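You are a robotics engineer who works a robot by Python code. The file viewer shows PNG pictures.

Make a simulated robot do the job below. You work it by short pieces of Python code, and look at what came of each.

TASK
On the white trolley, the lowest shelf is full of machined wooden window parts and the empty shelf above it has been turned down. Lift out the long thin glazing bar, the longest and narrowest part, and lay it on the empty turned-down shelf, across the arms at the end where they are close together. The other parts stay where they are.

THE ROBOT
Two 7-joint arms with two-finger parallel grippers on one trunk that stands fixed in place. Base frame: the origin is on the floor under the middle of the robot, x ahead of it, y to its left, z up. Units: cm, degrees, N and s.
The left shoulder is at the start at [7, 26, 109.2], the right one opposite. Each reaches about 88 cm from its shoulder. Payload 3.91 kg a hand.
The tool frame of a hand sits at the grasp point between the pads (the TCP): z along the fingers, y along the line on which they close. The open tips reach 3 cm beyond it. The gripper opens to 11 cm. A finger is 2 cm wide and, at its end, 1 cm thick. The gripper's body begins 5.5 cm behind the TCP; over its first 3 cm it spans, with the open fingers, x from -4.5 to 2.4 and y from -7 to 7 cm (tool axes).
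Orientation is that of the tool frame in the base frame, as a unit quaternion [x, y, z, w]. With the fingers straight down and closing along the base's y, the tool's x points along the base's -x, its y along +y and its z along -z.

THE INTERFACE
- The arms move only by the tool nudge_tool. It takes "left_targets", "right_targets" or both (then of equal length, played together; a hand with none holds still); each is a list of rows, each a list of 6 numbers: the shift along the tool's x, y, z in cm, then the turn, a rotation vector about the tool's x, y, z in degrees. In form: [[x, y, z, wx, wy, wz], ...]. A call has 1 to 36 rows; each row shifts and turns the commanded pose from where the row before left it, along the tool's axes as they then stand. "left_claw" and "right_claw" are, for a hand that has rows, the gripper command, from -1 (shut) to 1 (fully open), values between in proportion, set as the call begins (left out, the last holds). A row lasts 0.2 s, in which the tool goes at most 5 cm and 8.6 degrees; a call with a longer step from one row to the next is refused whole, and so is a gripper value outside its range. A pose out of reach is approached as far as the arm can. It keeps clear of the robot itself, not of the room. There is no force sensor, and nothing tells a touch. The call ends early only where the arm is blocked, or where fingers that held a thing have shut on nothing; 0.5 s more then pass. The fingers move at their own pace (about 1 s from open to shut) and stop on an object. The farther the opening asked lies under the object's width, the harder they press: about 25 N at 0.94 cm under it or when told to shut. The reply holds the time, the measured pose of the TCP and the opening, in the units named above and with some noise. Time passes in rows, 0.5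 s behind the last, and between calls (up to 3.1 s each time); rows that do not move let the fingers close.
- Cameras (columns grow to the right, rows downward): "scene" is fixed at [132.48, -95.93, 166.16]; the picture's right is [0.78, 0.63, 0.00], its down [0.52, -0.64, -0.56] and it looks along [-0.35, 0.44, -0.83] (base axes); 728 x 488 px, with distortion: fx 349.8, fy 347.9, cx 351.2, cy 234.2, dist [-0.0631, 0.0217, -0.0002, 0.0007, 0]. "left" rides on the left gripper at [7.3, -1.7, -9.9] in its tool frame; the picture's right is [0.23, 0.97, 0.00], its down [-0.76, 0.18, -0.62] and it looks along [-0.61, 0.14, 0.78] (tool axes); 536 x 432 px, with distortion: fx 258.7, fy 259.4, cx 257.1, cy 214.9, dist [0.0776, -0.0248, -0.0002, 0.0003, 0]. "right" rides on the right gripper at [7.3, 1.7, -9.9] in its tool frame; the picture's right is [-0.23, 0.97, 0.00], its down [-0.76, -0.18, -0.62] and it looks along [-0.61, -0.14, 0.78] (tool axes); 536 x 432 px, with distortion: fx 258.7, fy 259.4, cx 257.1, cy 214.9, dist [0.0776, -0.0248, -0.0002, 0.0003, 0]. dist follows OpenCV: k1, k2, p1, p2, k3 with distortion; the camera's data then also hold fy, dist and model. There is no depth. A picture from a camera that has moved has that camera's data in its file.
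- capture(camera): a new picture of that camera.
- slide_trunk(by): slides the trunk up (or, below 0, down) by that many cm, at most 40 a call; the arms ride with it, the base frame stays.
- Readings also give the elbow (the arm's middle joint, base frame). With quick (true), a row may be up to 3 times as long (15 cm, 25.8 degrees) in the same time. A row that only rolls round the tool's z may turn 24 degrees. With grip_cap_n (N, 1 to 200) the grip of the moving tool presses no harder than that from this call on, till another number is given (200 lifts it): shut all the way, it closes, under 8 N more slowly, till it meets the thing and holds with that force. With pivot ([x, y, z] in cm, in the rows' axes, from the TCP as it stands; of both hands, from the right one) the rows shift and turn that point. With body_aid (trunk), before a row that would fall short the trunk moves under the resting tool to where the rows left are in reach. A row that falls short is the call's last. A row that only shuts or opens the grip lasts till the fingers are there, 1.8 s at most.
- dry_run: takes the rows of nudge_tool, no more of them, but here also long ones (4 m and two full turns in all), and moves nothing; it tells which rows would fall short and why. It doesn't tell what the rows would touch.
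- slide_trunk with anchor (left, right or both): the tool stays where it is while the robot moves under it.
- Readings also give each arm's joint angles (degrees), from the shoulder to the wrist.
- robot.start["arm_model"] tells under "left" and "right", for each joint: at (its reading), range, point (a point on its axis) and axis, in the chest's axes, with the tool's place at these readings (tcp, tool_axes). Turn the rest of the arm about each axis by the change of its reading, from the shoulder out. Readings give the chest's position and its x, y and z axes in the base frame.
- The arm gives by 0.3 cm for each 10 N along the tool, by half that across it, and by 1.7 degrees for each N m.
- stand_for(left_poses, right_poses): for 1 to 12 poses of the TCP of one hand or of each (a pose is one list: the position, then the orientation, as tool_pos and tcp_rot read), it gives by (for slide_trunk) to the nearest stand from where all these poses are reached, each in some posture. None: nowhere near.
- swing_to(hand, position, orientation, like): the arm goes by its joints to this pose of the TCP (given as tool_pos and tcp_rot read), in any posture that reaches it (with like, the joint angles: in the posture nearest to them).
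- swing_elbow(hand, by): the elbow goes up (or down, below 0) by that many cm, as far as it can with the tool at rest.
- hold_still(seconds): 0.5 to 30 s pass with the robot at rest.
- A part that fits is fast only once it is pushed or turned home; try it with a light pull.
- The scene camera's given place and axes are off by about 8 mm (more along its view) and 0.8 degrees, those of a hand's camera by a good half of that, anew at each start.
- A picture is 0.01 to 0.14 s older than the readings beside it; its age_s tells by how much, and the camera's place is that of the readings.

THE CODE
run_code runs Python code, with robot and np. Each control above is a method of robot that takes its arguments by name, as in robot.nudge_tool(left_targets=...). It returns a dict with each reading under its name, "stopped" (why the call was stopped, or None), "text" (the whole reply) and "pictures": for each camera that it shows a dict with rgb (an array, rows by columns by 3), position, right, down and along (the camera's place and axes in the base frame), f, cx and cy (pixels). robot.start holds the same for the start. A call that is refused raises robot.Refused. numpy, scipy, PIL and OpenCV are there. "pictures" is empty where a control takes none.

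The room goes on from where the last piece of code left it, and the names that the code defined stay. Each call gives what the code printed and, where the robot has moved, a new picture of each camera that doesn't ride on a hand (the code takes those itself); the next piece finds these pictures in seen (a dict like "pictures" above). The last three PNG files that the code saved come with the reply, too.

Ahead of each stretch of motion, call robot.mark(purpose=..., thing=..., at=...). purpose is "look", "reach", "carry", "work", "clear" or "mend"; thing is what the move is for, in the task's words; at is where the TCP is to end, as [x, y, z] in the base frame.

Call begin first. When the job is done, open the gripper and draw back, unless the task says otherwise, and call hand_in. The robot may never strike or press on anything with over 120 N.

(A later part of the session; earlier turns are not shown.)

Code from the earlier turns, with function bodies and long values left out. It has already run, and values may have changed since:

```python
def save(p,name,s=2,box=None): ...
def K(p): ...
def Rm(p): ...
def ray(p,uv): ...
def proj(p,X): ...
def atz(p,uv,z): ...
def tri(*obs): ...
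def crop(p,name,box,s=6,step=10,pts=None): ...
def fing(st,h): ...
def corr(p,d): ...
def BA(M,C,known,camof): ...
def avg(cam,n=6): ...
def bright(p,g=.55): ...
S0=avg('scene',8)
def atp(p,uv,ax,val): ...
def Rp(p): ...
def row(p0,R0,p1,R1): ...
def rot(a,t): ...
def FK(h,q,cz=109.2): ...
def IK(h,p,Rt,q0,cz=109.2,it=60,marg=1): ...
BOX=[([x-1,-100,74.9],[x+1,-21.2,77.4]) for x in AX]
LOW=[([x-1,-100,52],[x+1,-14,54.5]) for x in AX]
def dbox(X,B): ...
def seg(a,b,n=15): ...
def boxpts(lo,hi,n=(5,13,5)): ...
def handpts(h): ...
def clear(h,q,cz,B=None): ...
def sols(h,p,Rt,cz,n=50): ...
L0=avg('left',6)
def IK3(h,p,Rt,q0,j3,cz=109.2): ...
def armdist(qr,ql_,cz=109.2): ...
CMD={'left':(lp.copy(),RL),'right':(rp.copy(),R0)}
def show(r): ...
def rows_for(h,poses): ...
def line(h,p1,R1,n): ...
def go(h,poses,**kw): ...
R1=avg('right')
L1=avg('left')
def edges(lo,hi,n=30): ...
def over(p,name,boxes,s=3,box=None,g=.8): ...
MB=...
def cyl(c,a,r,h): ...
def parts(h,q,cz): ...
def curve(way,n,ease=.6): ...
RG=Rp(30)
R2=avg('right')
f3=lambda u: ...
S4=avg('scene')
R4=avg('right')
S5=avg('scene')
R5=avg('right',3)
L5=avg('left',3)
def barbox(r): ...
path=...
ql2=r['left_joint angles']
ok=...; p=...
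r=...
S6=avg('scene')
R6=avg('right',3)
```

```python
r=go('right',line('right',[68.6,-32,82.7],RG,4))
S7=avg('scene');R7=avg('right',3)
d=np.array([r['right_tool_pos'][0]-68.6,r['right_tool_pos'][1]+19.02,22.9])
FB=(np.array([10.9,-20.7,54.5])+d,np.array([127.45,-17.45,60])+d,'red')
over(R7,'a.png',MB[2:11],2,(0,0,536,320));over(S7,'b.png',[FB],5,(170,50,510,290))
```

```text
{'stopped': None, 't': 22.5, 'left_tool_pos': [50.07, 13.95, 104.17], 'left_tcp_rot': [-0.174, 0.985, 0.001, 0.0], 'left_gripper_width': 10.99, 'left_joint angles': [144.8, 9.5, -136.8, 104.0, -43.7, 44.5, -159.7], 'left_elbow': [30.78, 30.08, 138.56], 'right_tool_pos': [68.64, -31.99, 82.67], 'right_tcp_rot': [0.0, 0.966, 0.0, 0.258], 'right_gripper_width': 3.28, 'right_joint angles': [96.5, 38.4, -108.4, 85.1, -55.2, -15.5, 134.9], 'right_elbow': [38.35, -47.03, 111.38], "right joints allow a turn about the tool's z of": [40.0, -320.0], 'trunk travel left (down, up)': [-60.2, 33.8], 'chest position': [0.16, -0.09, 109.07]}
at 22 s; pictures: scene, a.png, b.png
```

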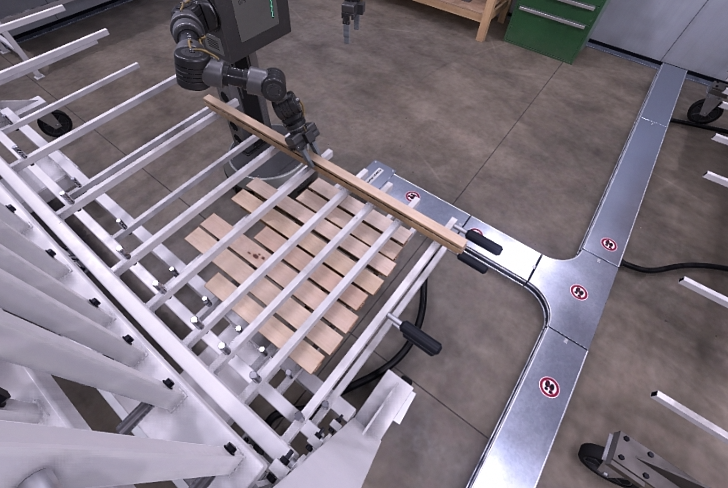

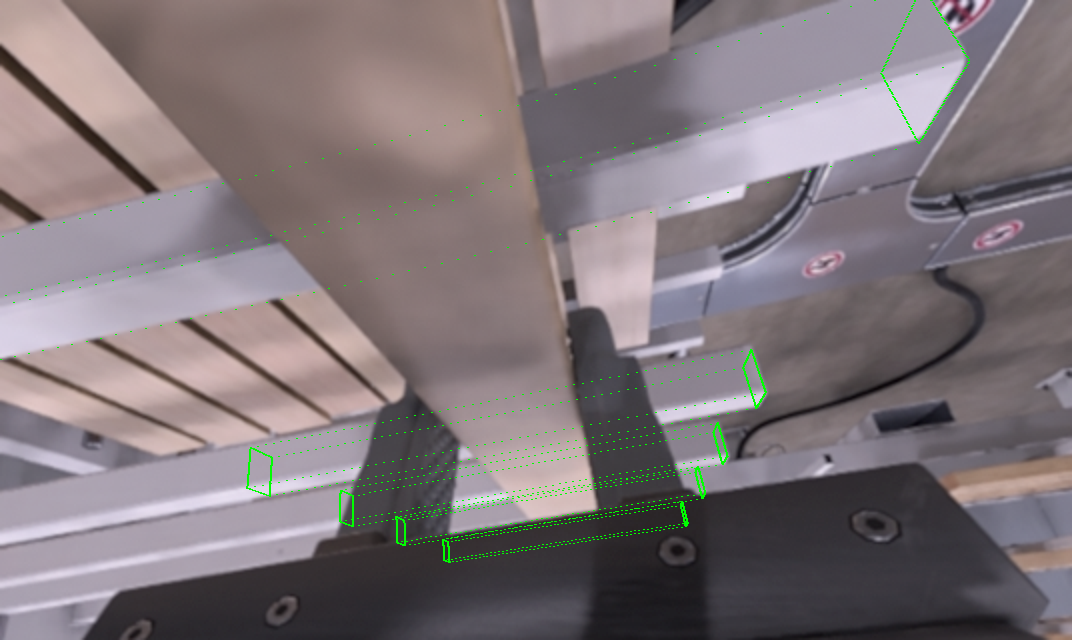

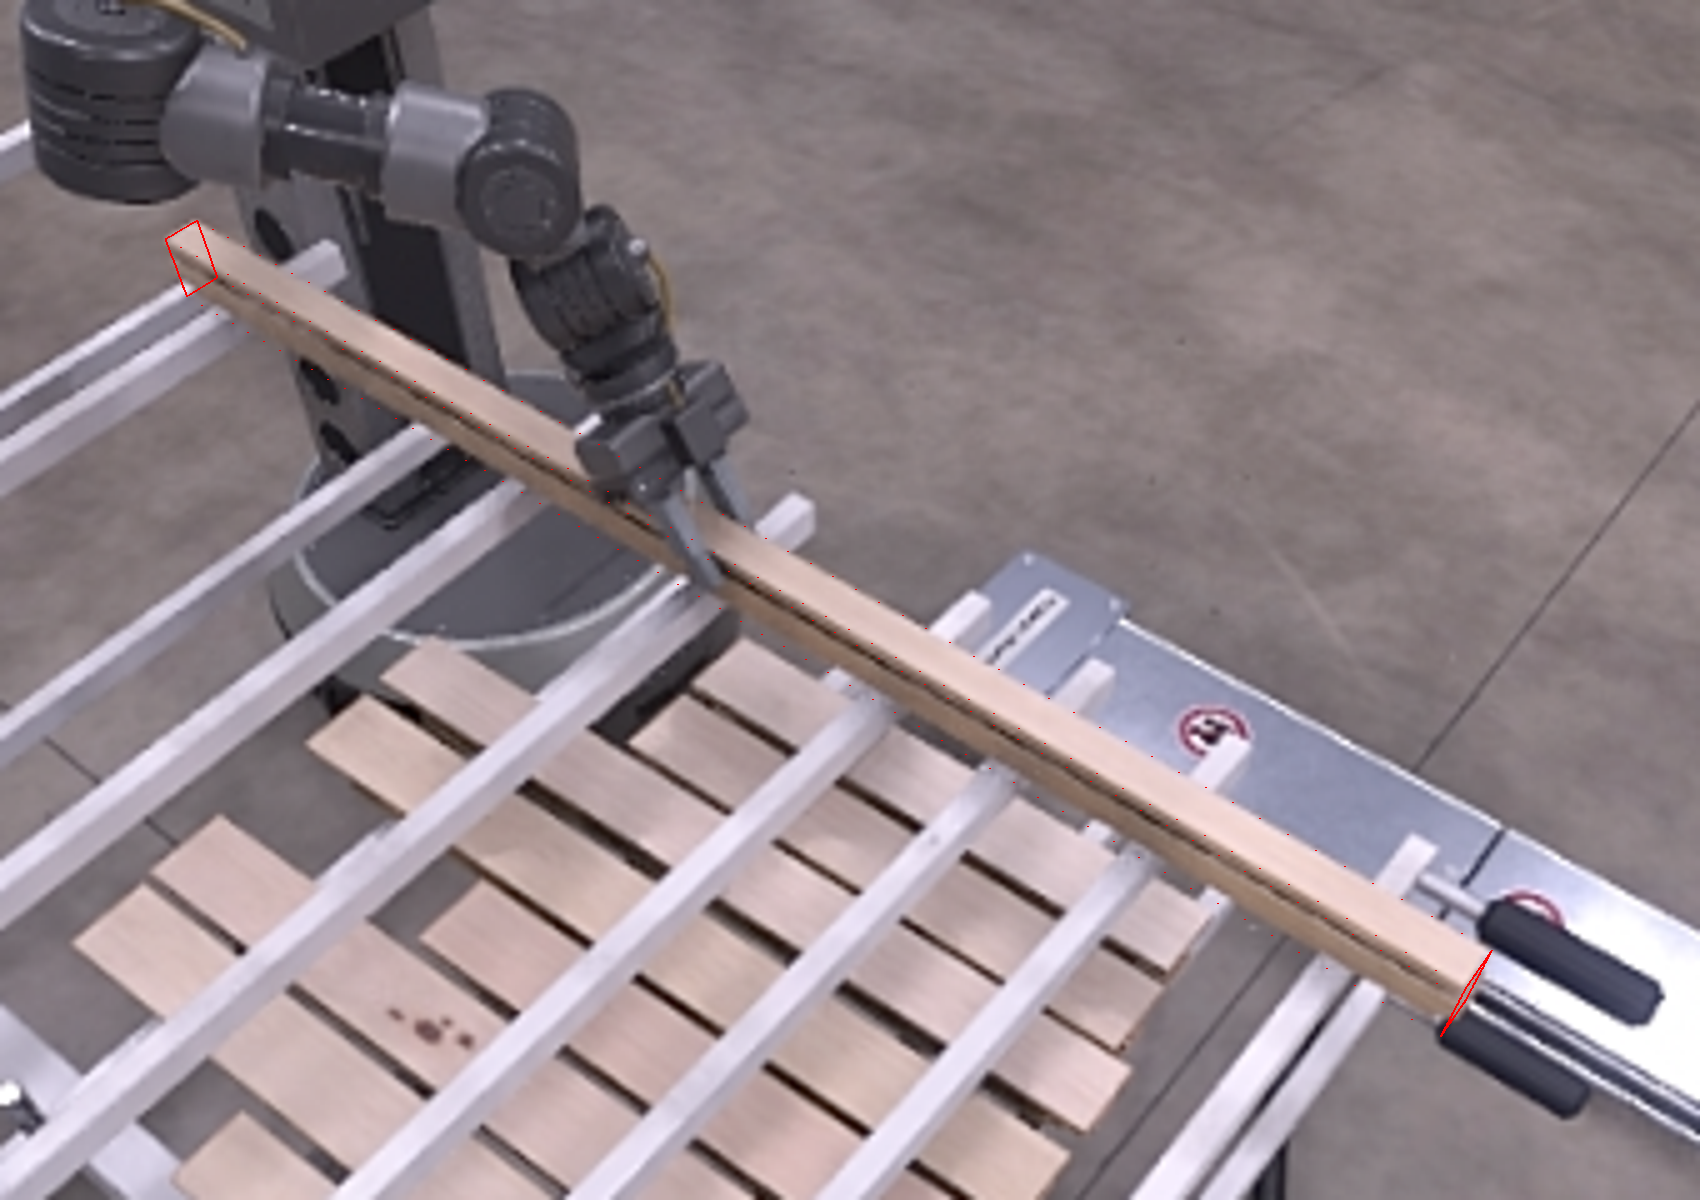

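```python
f2=lambda u:(np.array(u)/2-.5)
print('low',tri((R1,f3((820,168))),(R2,f3((968,276))),(R4,f3((1012,301))),(L1,f3((241,154))),(L0,(204.5,125))))
print('up',tri((R1,f3((600,279))),(R6,f2((890,88))),(R7,f2((920,141))),(S0,(332.3,150.3))))
over(S0,'a.png',[([10.9,-20.7,54.5],[127.45,-17.45,60],'red')],12,(390,200,490,280))
over(S7,'b.png',[FB],12,(390,200,490,280))
L7=avg('left',3);over(L7,'c.png',[FB],2)
```

```text
low (array([ 69.74, -13.92,  57.55]), [10.24, 2.95, 2.92, 2.5, 2.22])
up (array([ 68.58, -21.16,  77.41]), [0.03, 0.05, 0.04, 0.05])
at 22 s; pictures: a.png, b.png, c.png
```

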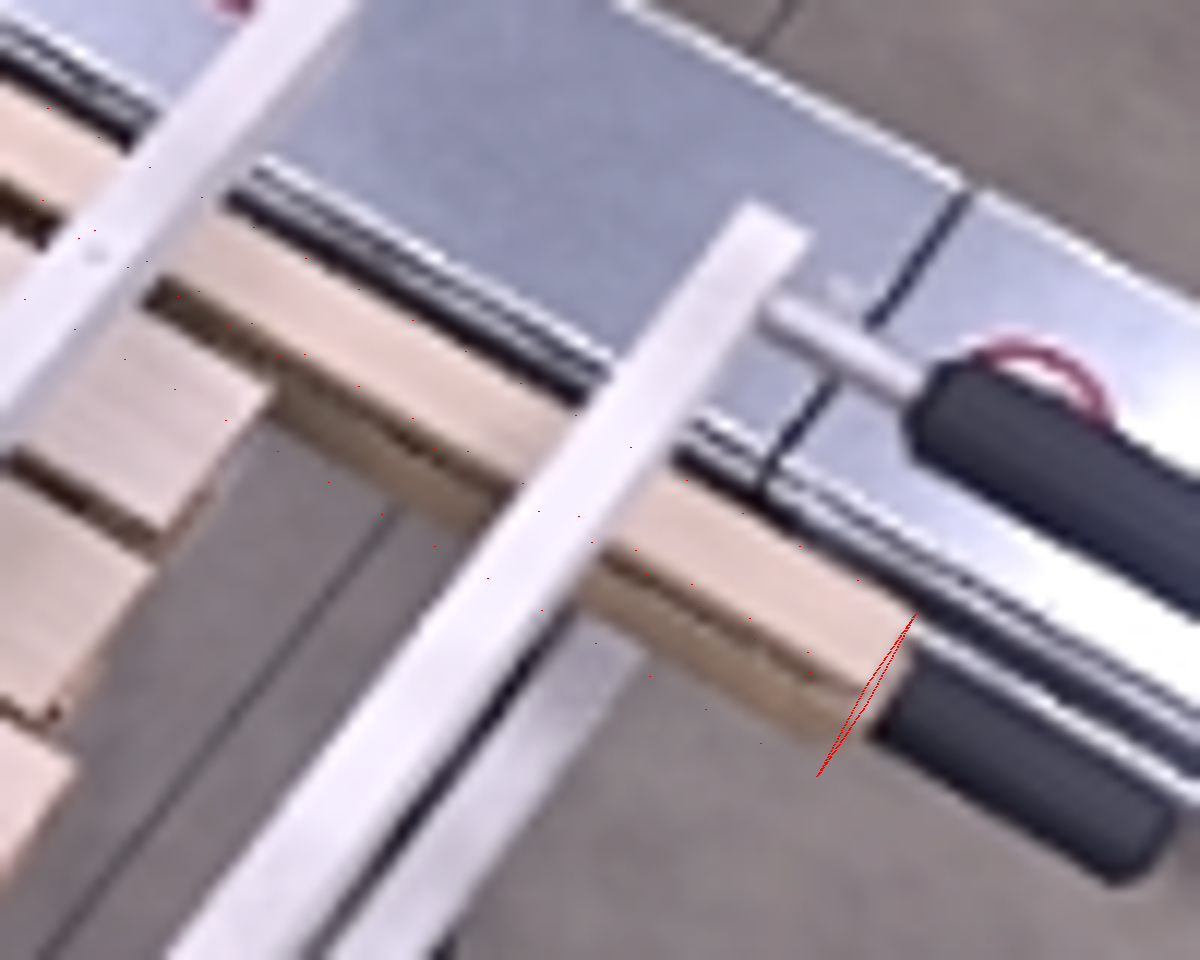

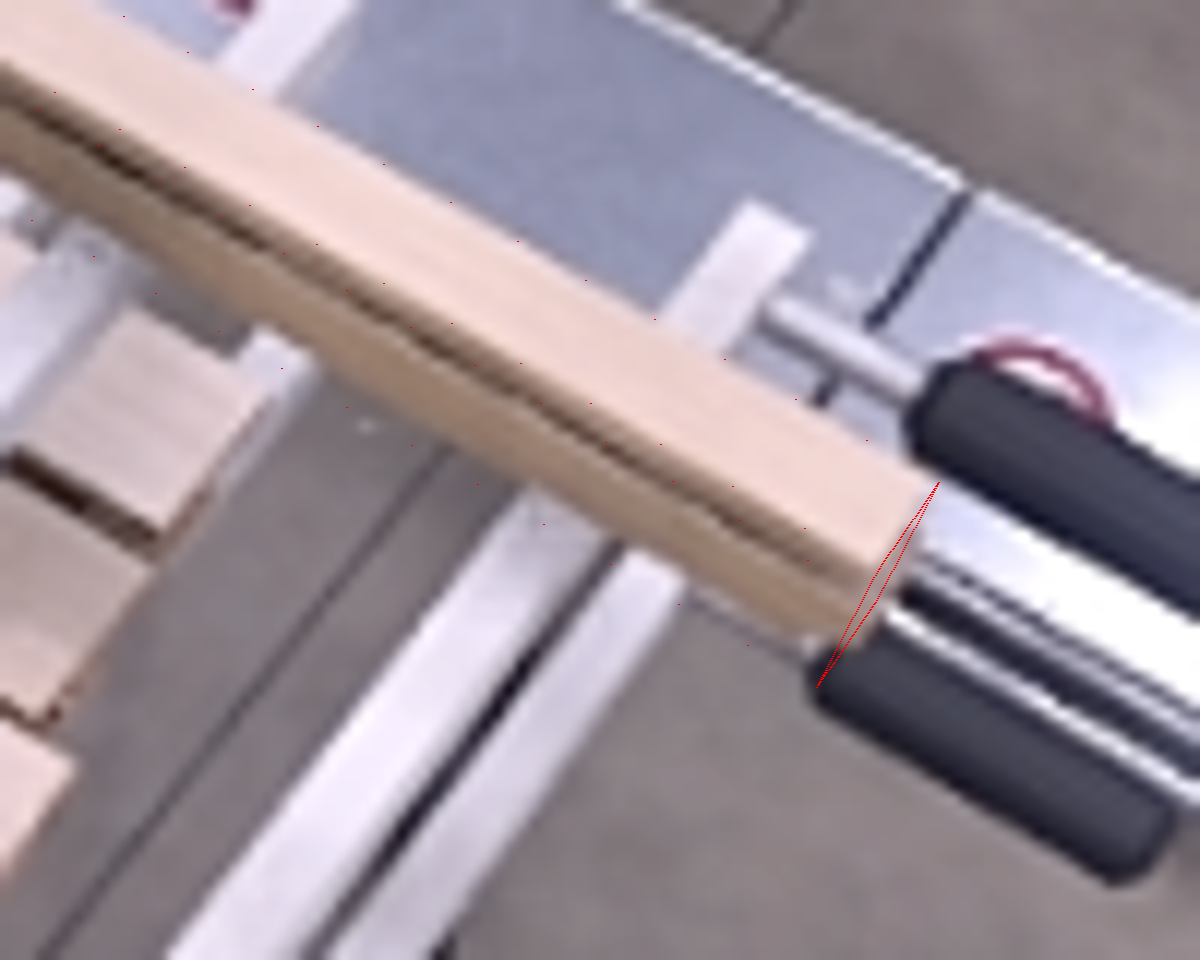

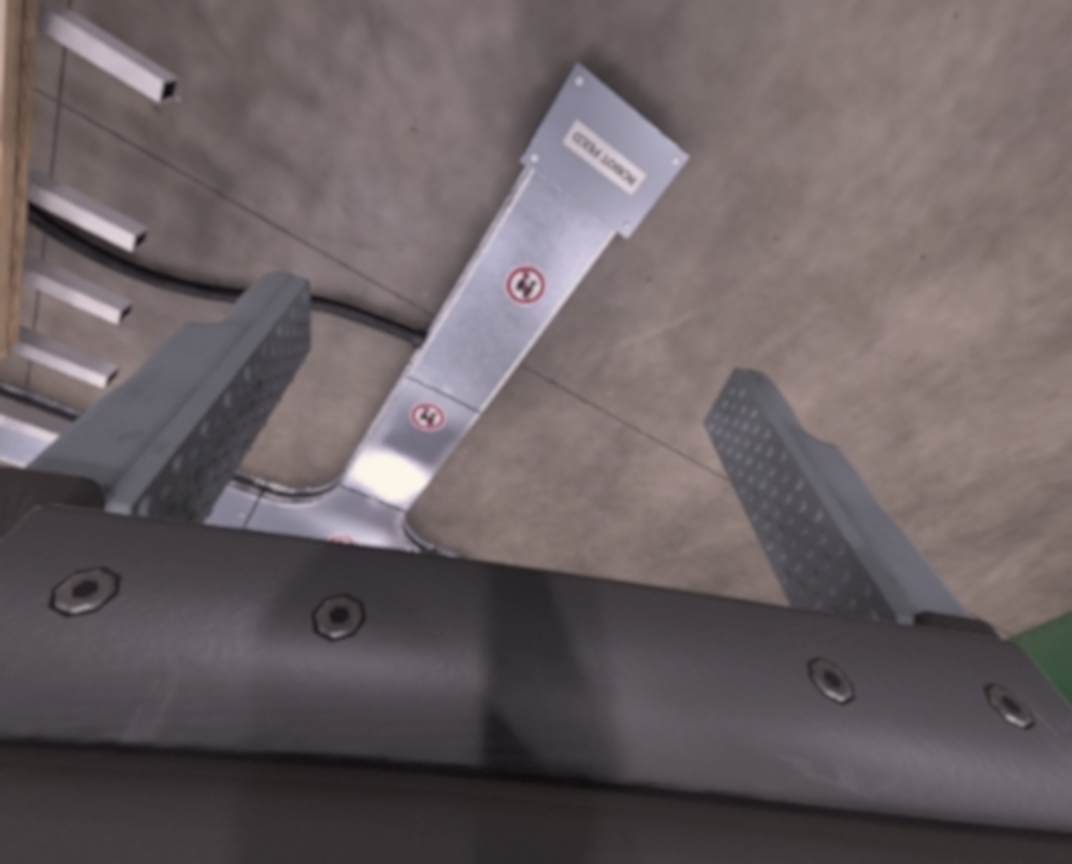

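```python
print('low',tri((R2,f3((968,276))),(R4,f3((1012,301))),(L1,f3((241,154))),(L0,(204.5,125))))
print('low',tri((R1,f3((820,168))),(L1,f3((200,377))),(L0,(199,187)),(R7,f2((722,276)))))
print('low',tri((R2,f3((968,276))),(R4,f3((1012,301))),(R5,f2((565,166))),(L7,f2((165,103)))))
a=np.hstack([R4['rgb'][100:280,130:360],R6['rgb'][100:280,130:360],R7['rgb'][100:280,130:360]]);save(a,'a.png',2.5)
```

```text
low (array([ 68.46, -14.  ,  54.69]), [0.02, 0.11, 0.13, 0.03])
low (array([ 82.73, -14.74,  61.89]), [2.72, 3.9, 2.59, 8.83])
low (array([ 68.46, -13.99,  54.74]), [0.03, 0.1, 0.13, 0.19])
at 22 s; pictures: a.png
```

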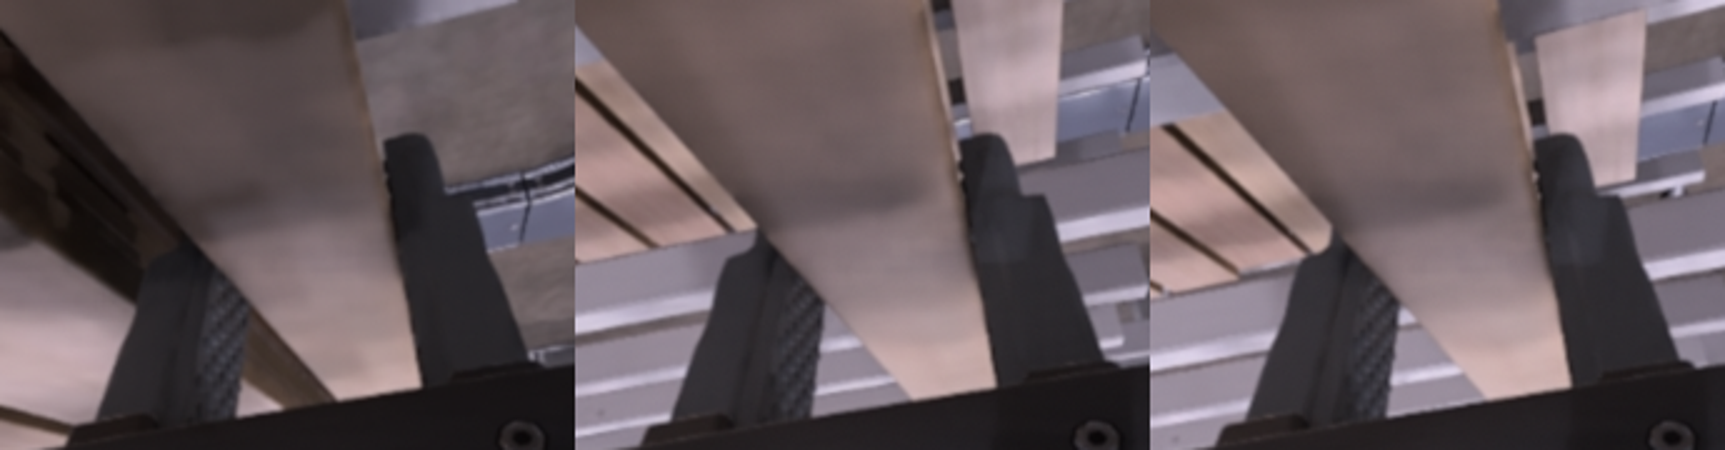

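```python
robot.mark(purpose='clear',thing='glazing bar',at=[62,-32,100])
p0=CMD['right'][0]
path=[p0-[0,0,.05],p0-[0,0,.08],p0-[0,0,.08]]+list(curve([[66.5,-32,88],[62,-32,100]],8))
r=go('right',[(p,RG) for p in path],right_claw=1)
S8=avg('scene');R8=avg('right',3)
over(R8,'a.png',[FB],2,(0,0,536,320));over(S8,'b.png',[FB],4,(160,40,520,390))
df=np.abs(S8['rgb'].astype(int)-S0['rgb']).sum(2);save(np.clip(df*2,0,255).astype(np.uint8),'c.png',2)
```

```text
{'stopped': None, 't': 26.5, 'left_tool_pos': [49.97, 13.96, 104.2], 'left_tcp_rot': [-0.174, 0.985, 0.0, 0.0], 'left_gripper_width': 10.99, 'left_joint angles': [144.7, 9.5, -136.8, 104.1, -43.7, 44.5, -159.6], 'left_elbow': [30.64, 30.32, 138.66], 'right_tool_pos': [61.97, -31.84, 100.04], 'right_tcp_rot': [-0.001, 0.966, -0.001, 0.259], 'right_gripper_width': 11.01, 'right_joint angles': [119.2, 43.0, -107.6, 101.6, -72.2, -4.2, 148.0], 'right_elbow': [33.44, -49.59, 122.87], "right joints allow a turn about the tool's z of": [20.0, -330.0], 'trunk travel left (down, up)': [-60.2, 33.8], 'chest position': [0.03, -0.01, 109.08]}
at 27 s; pictures: scene, a.png, b.png, c.png
```

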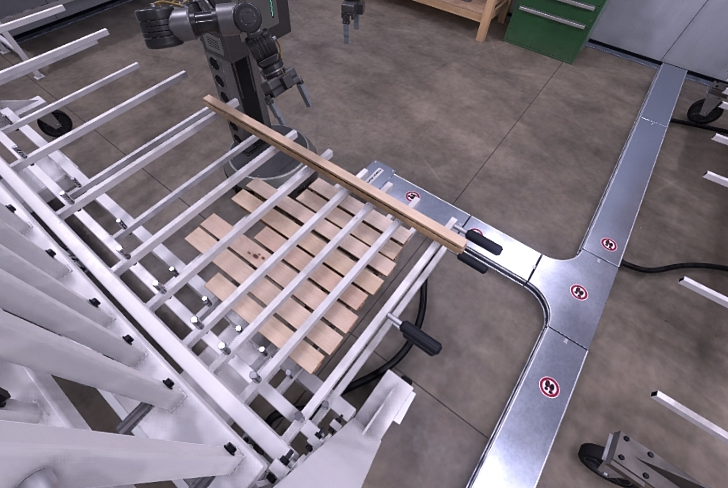

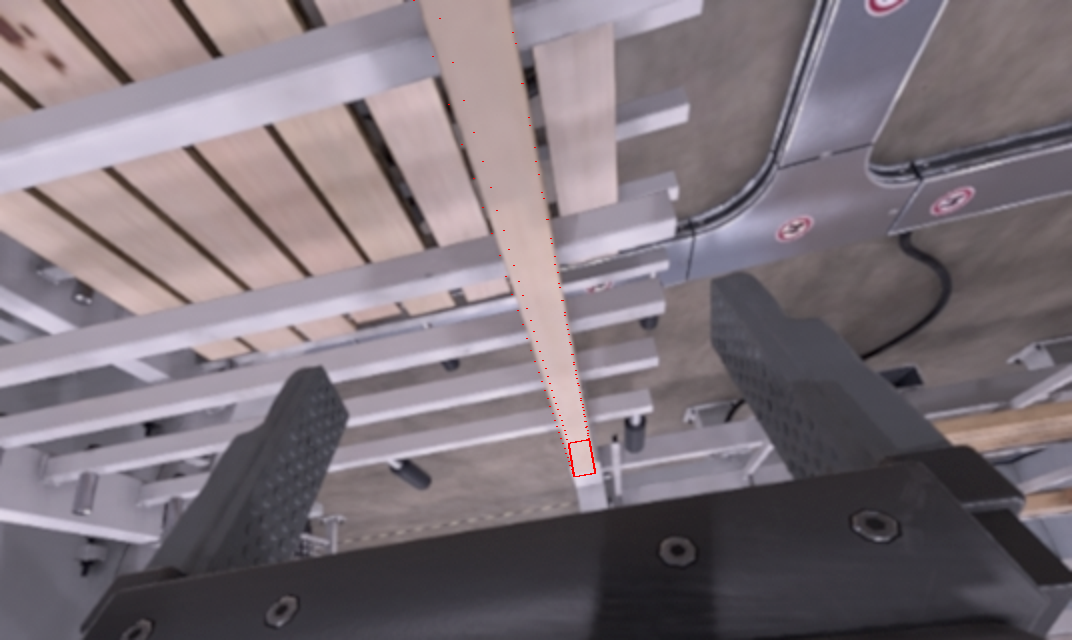

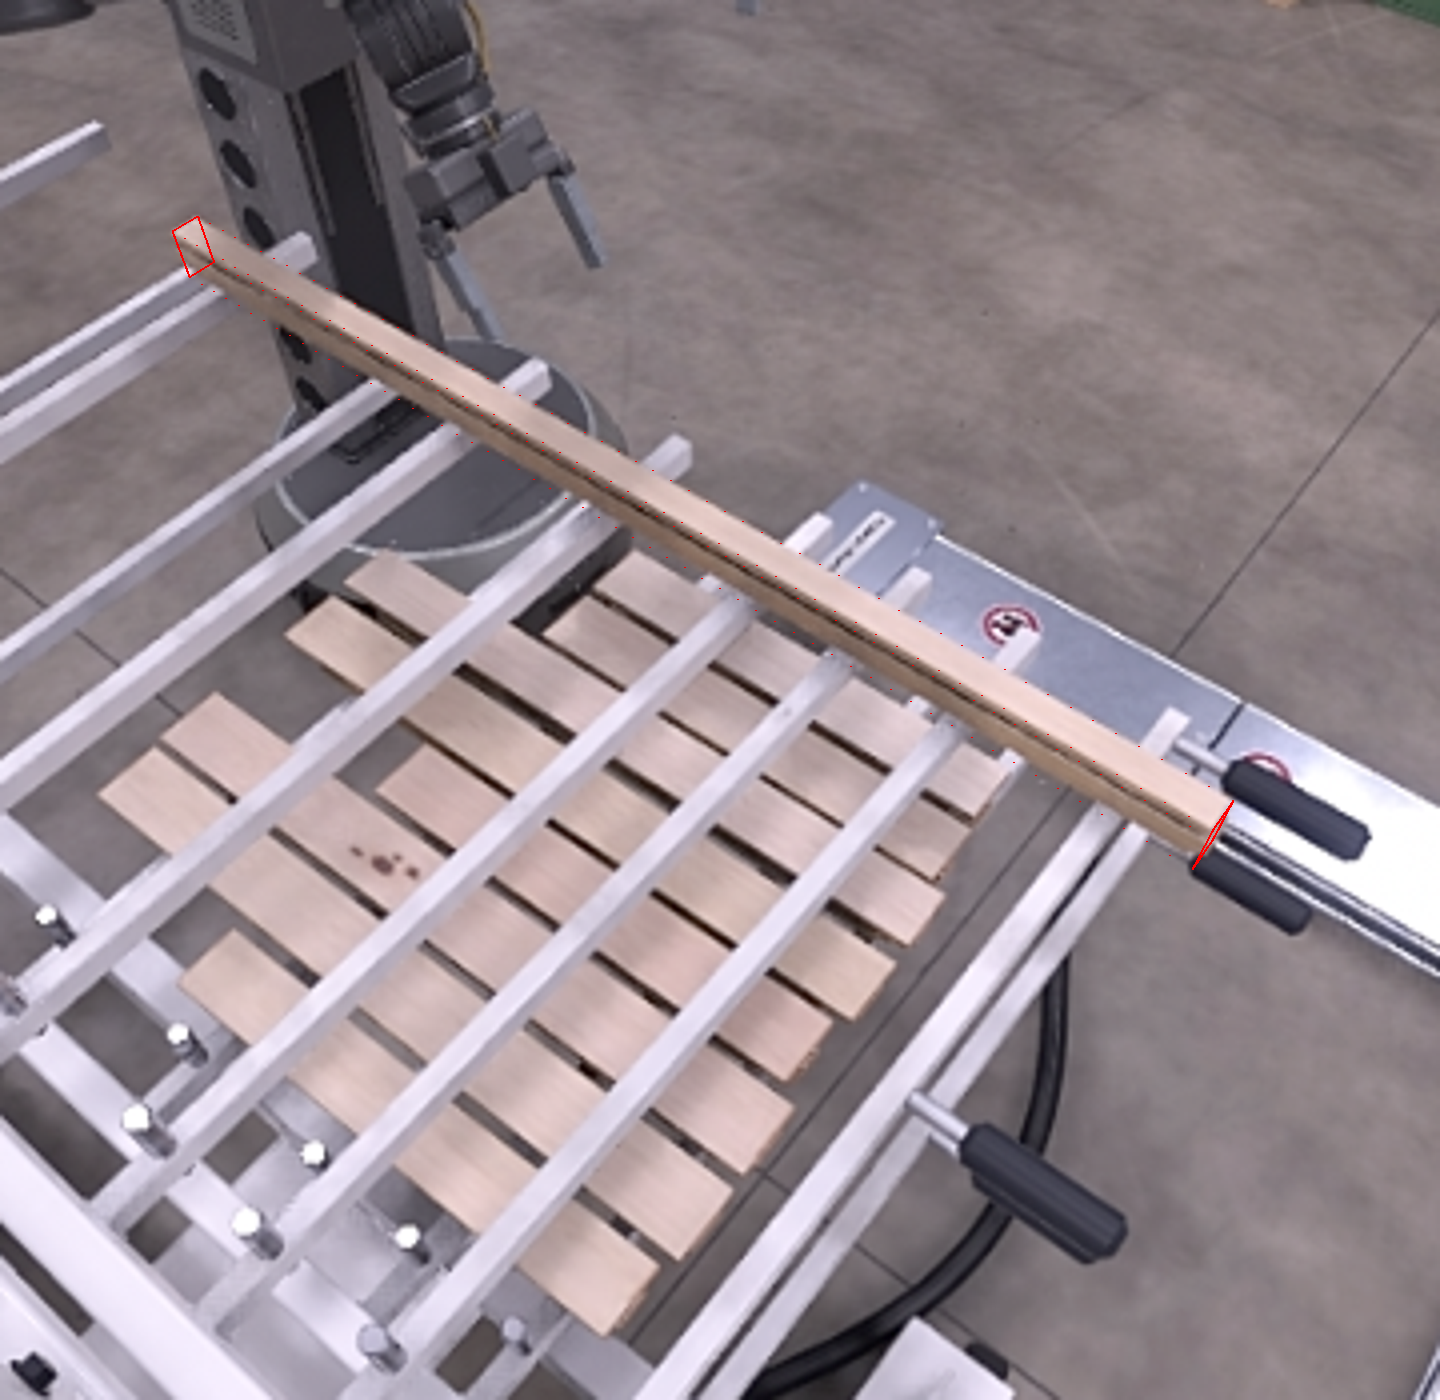

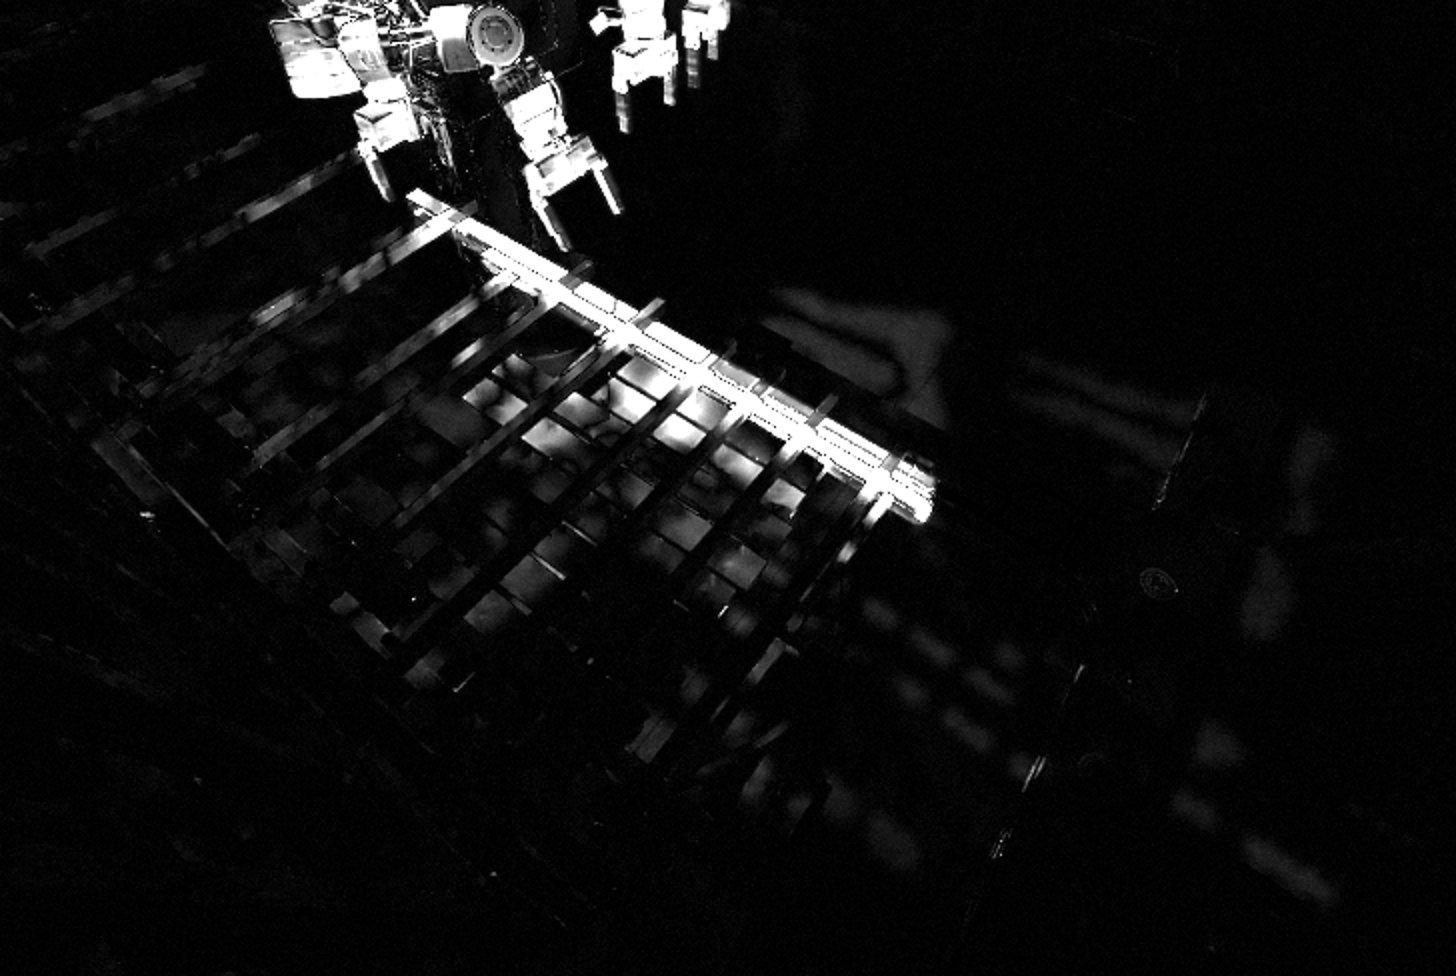

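Request:
hand_in()

```text
Handed in.
```

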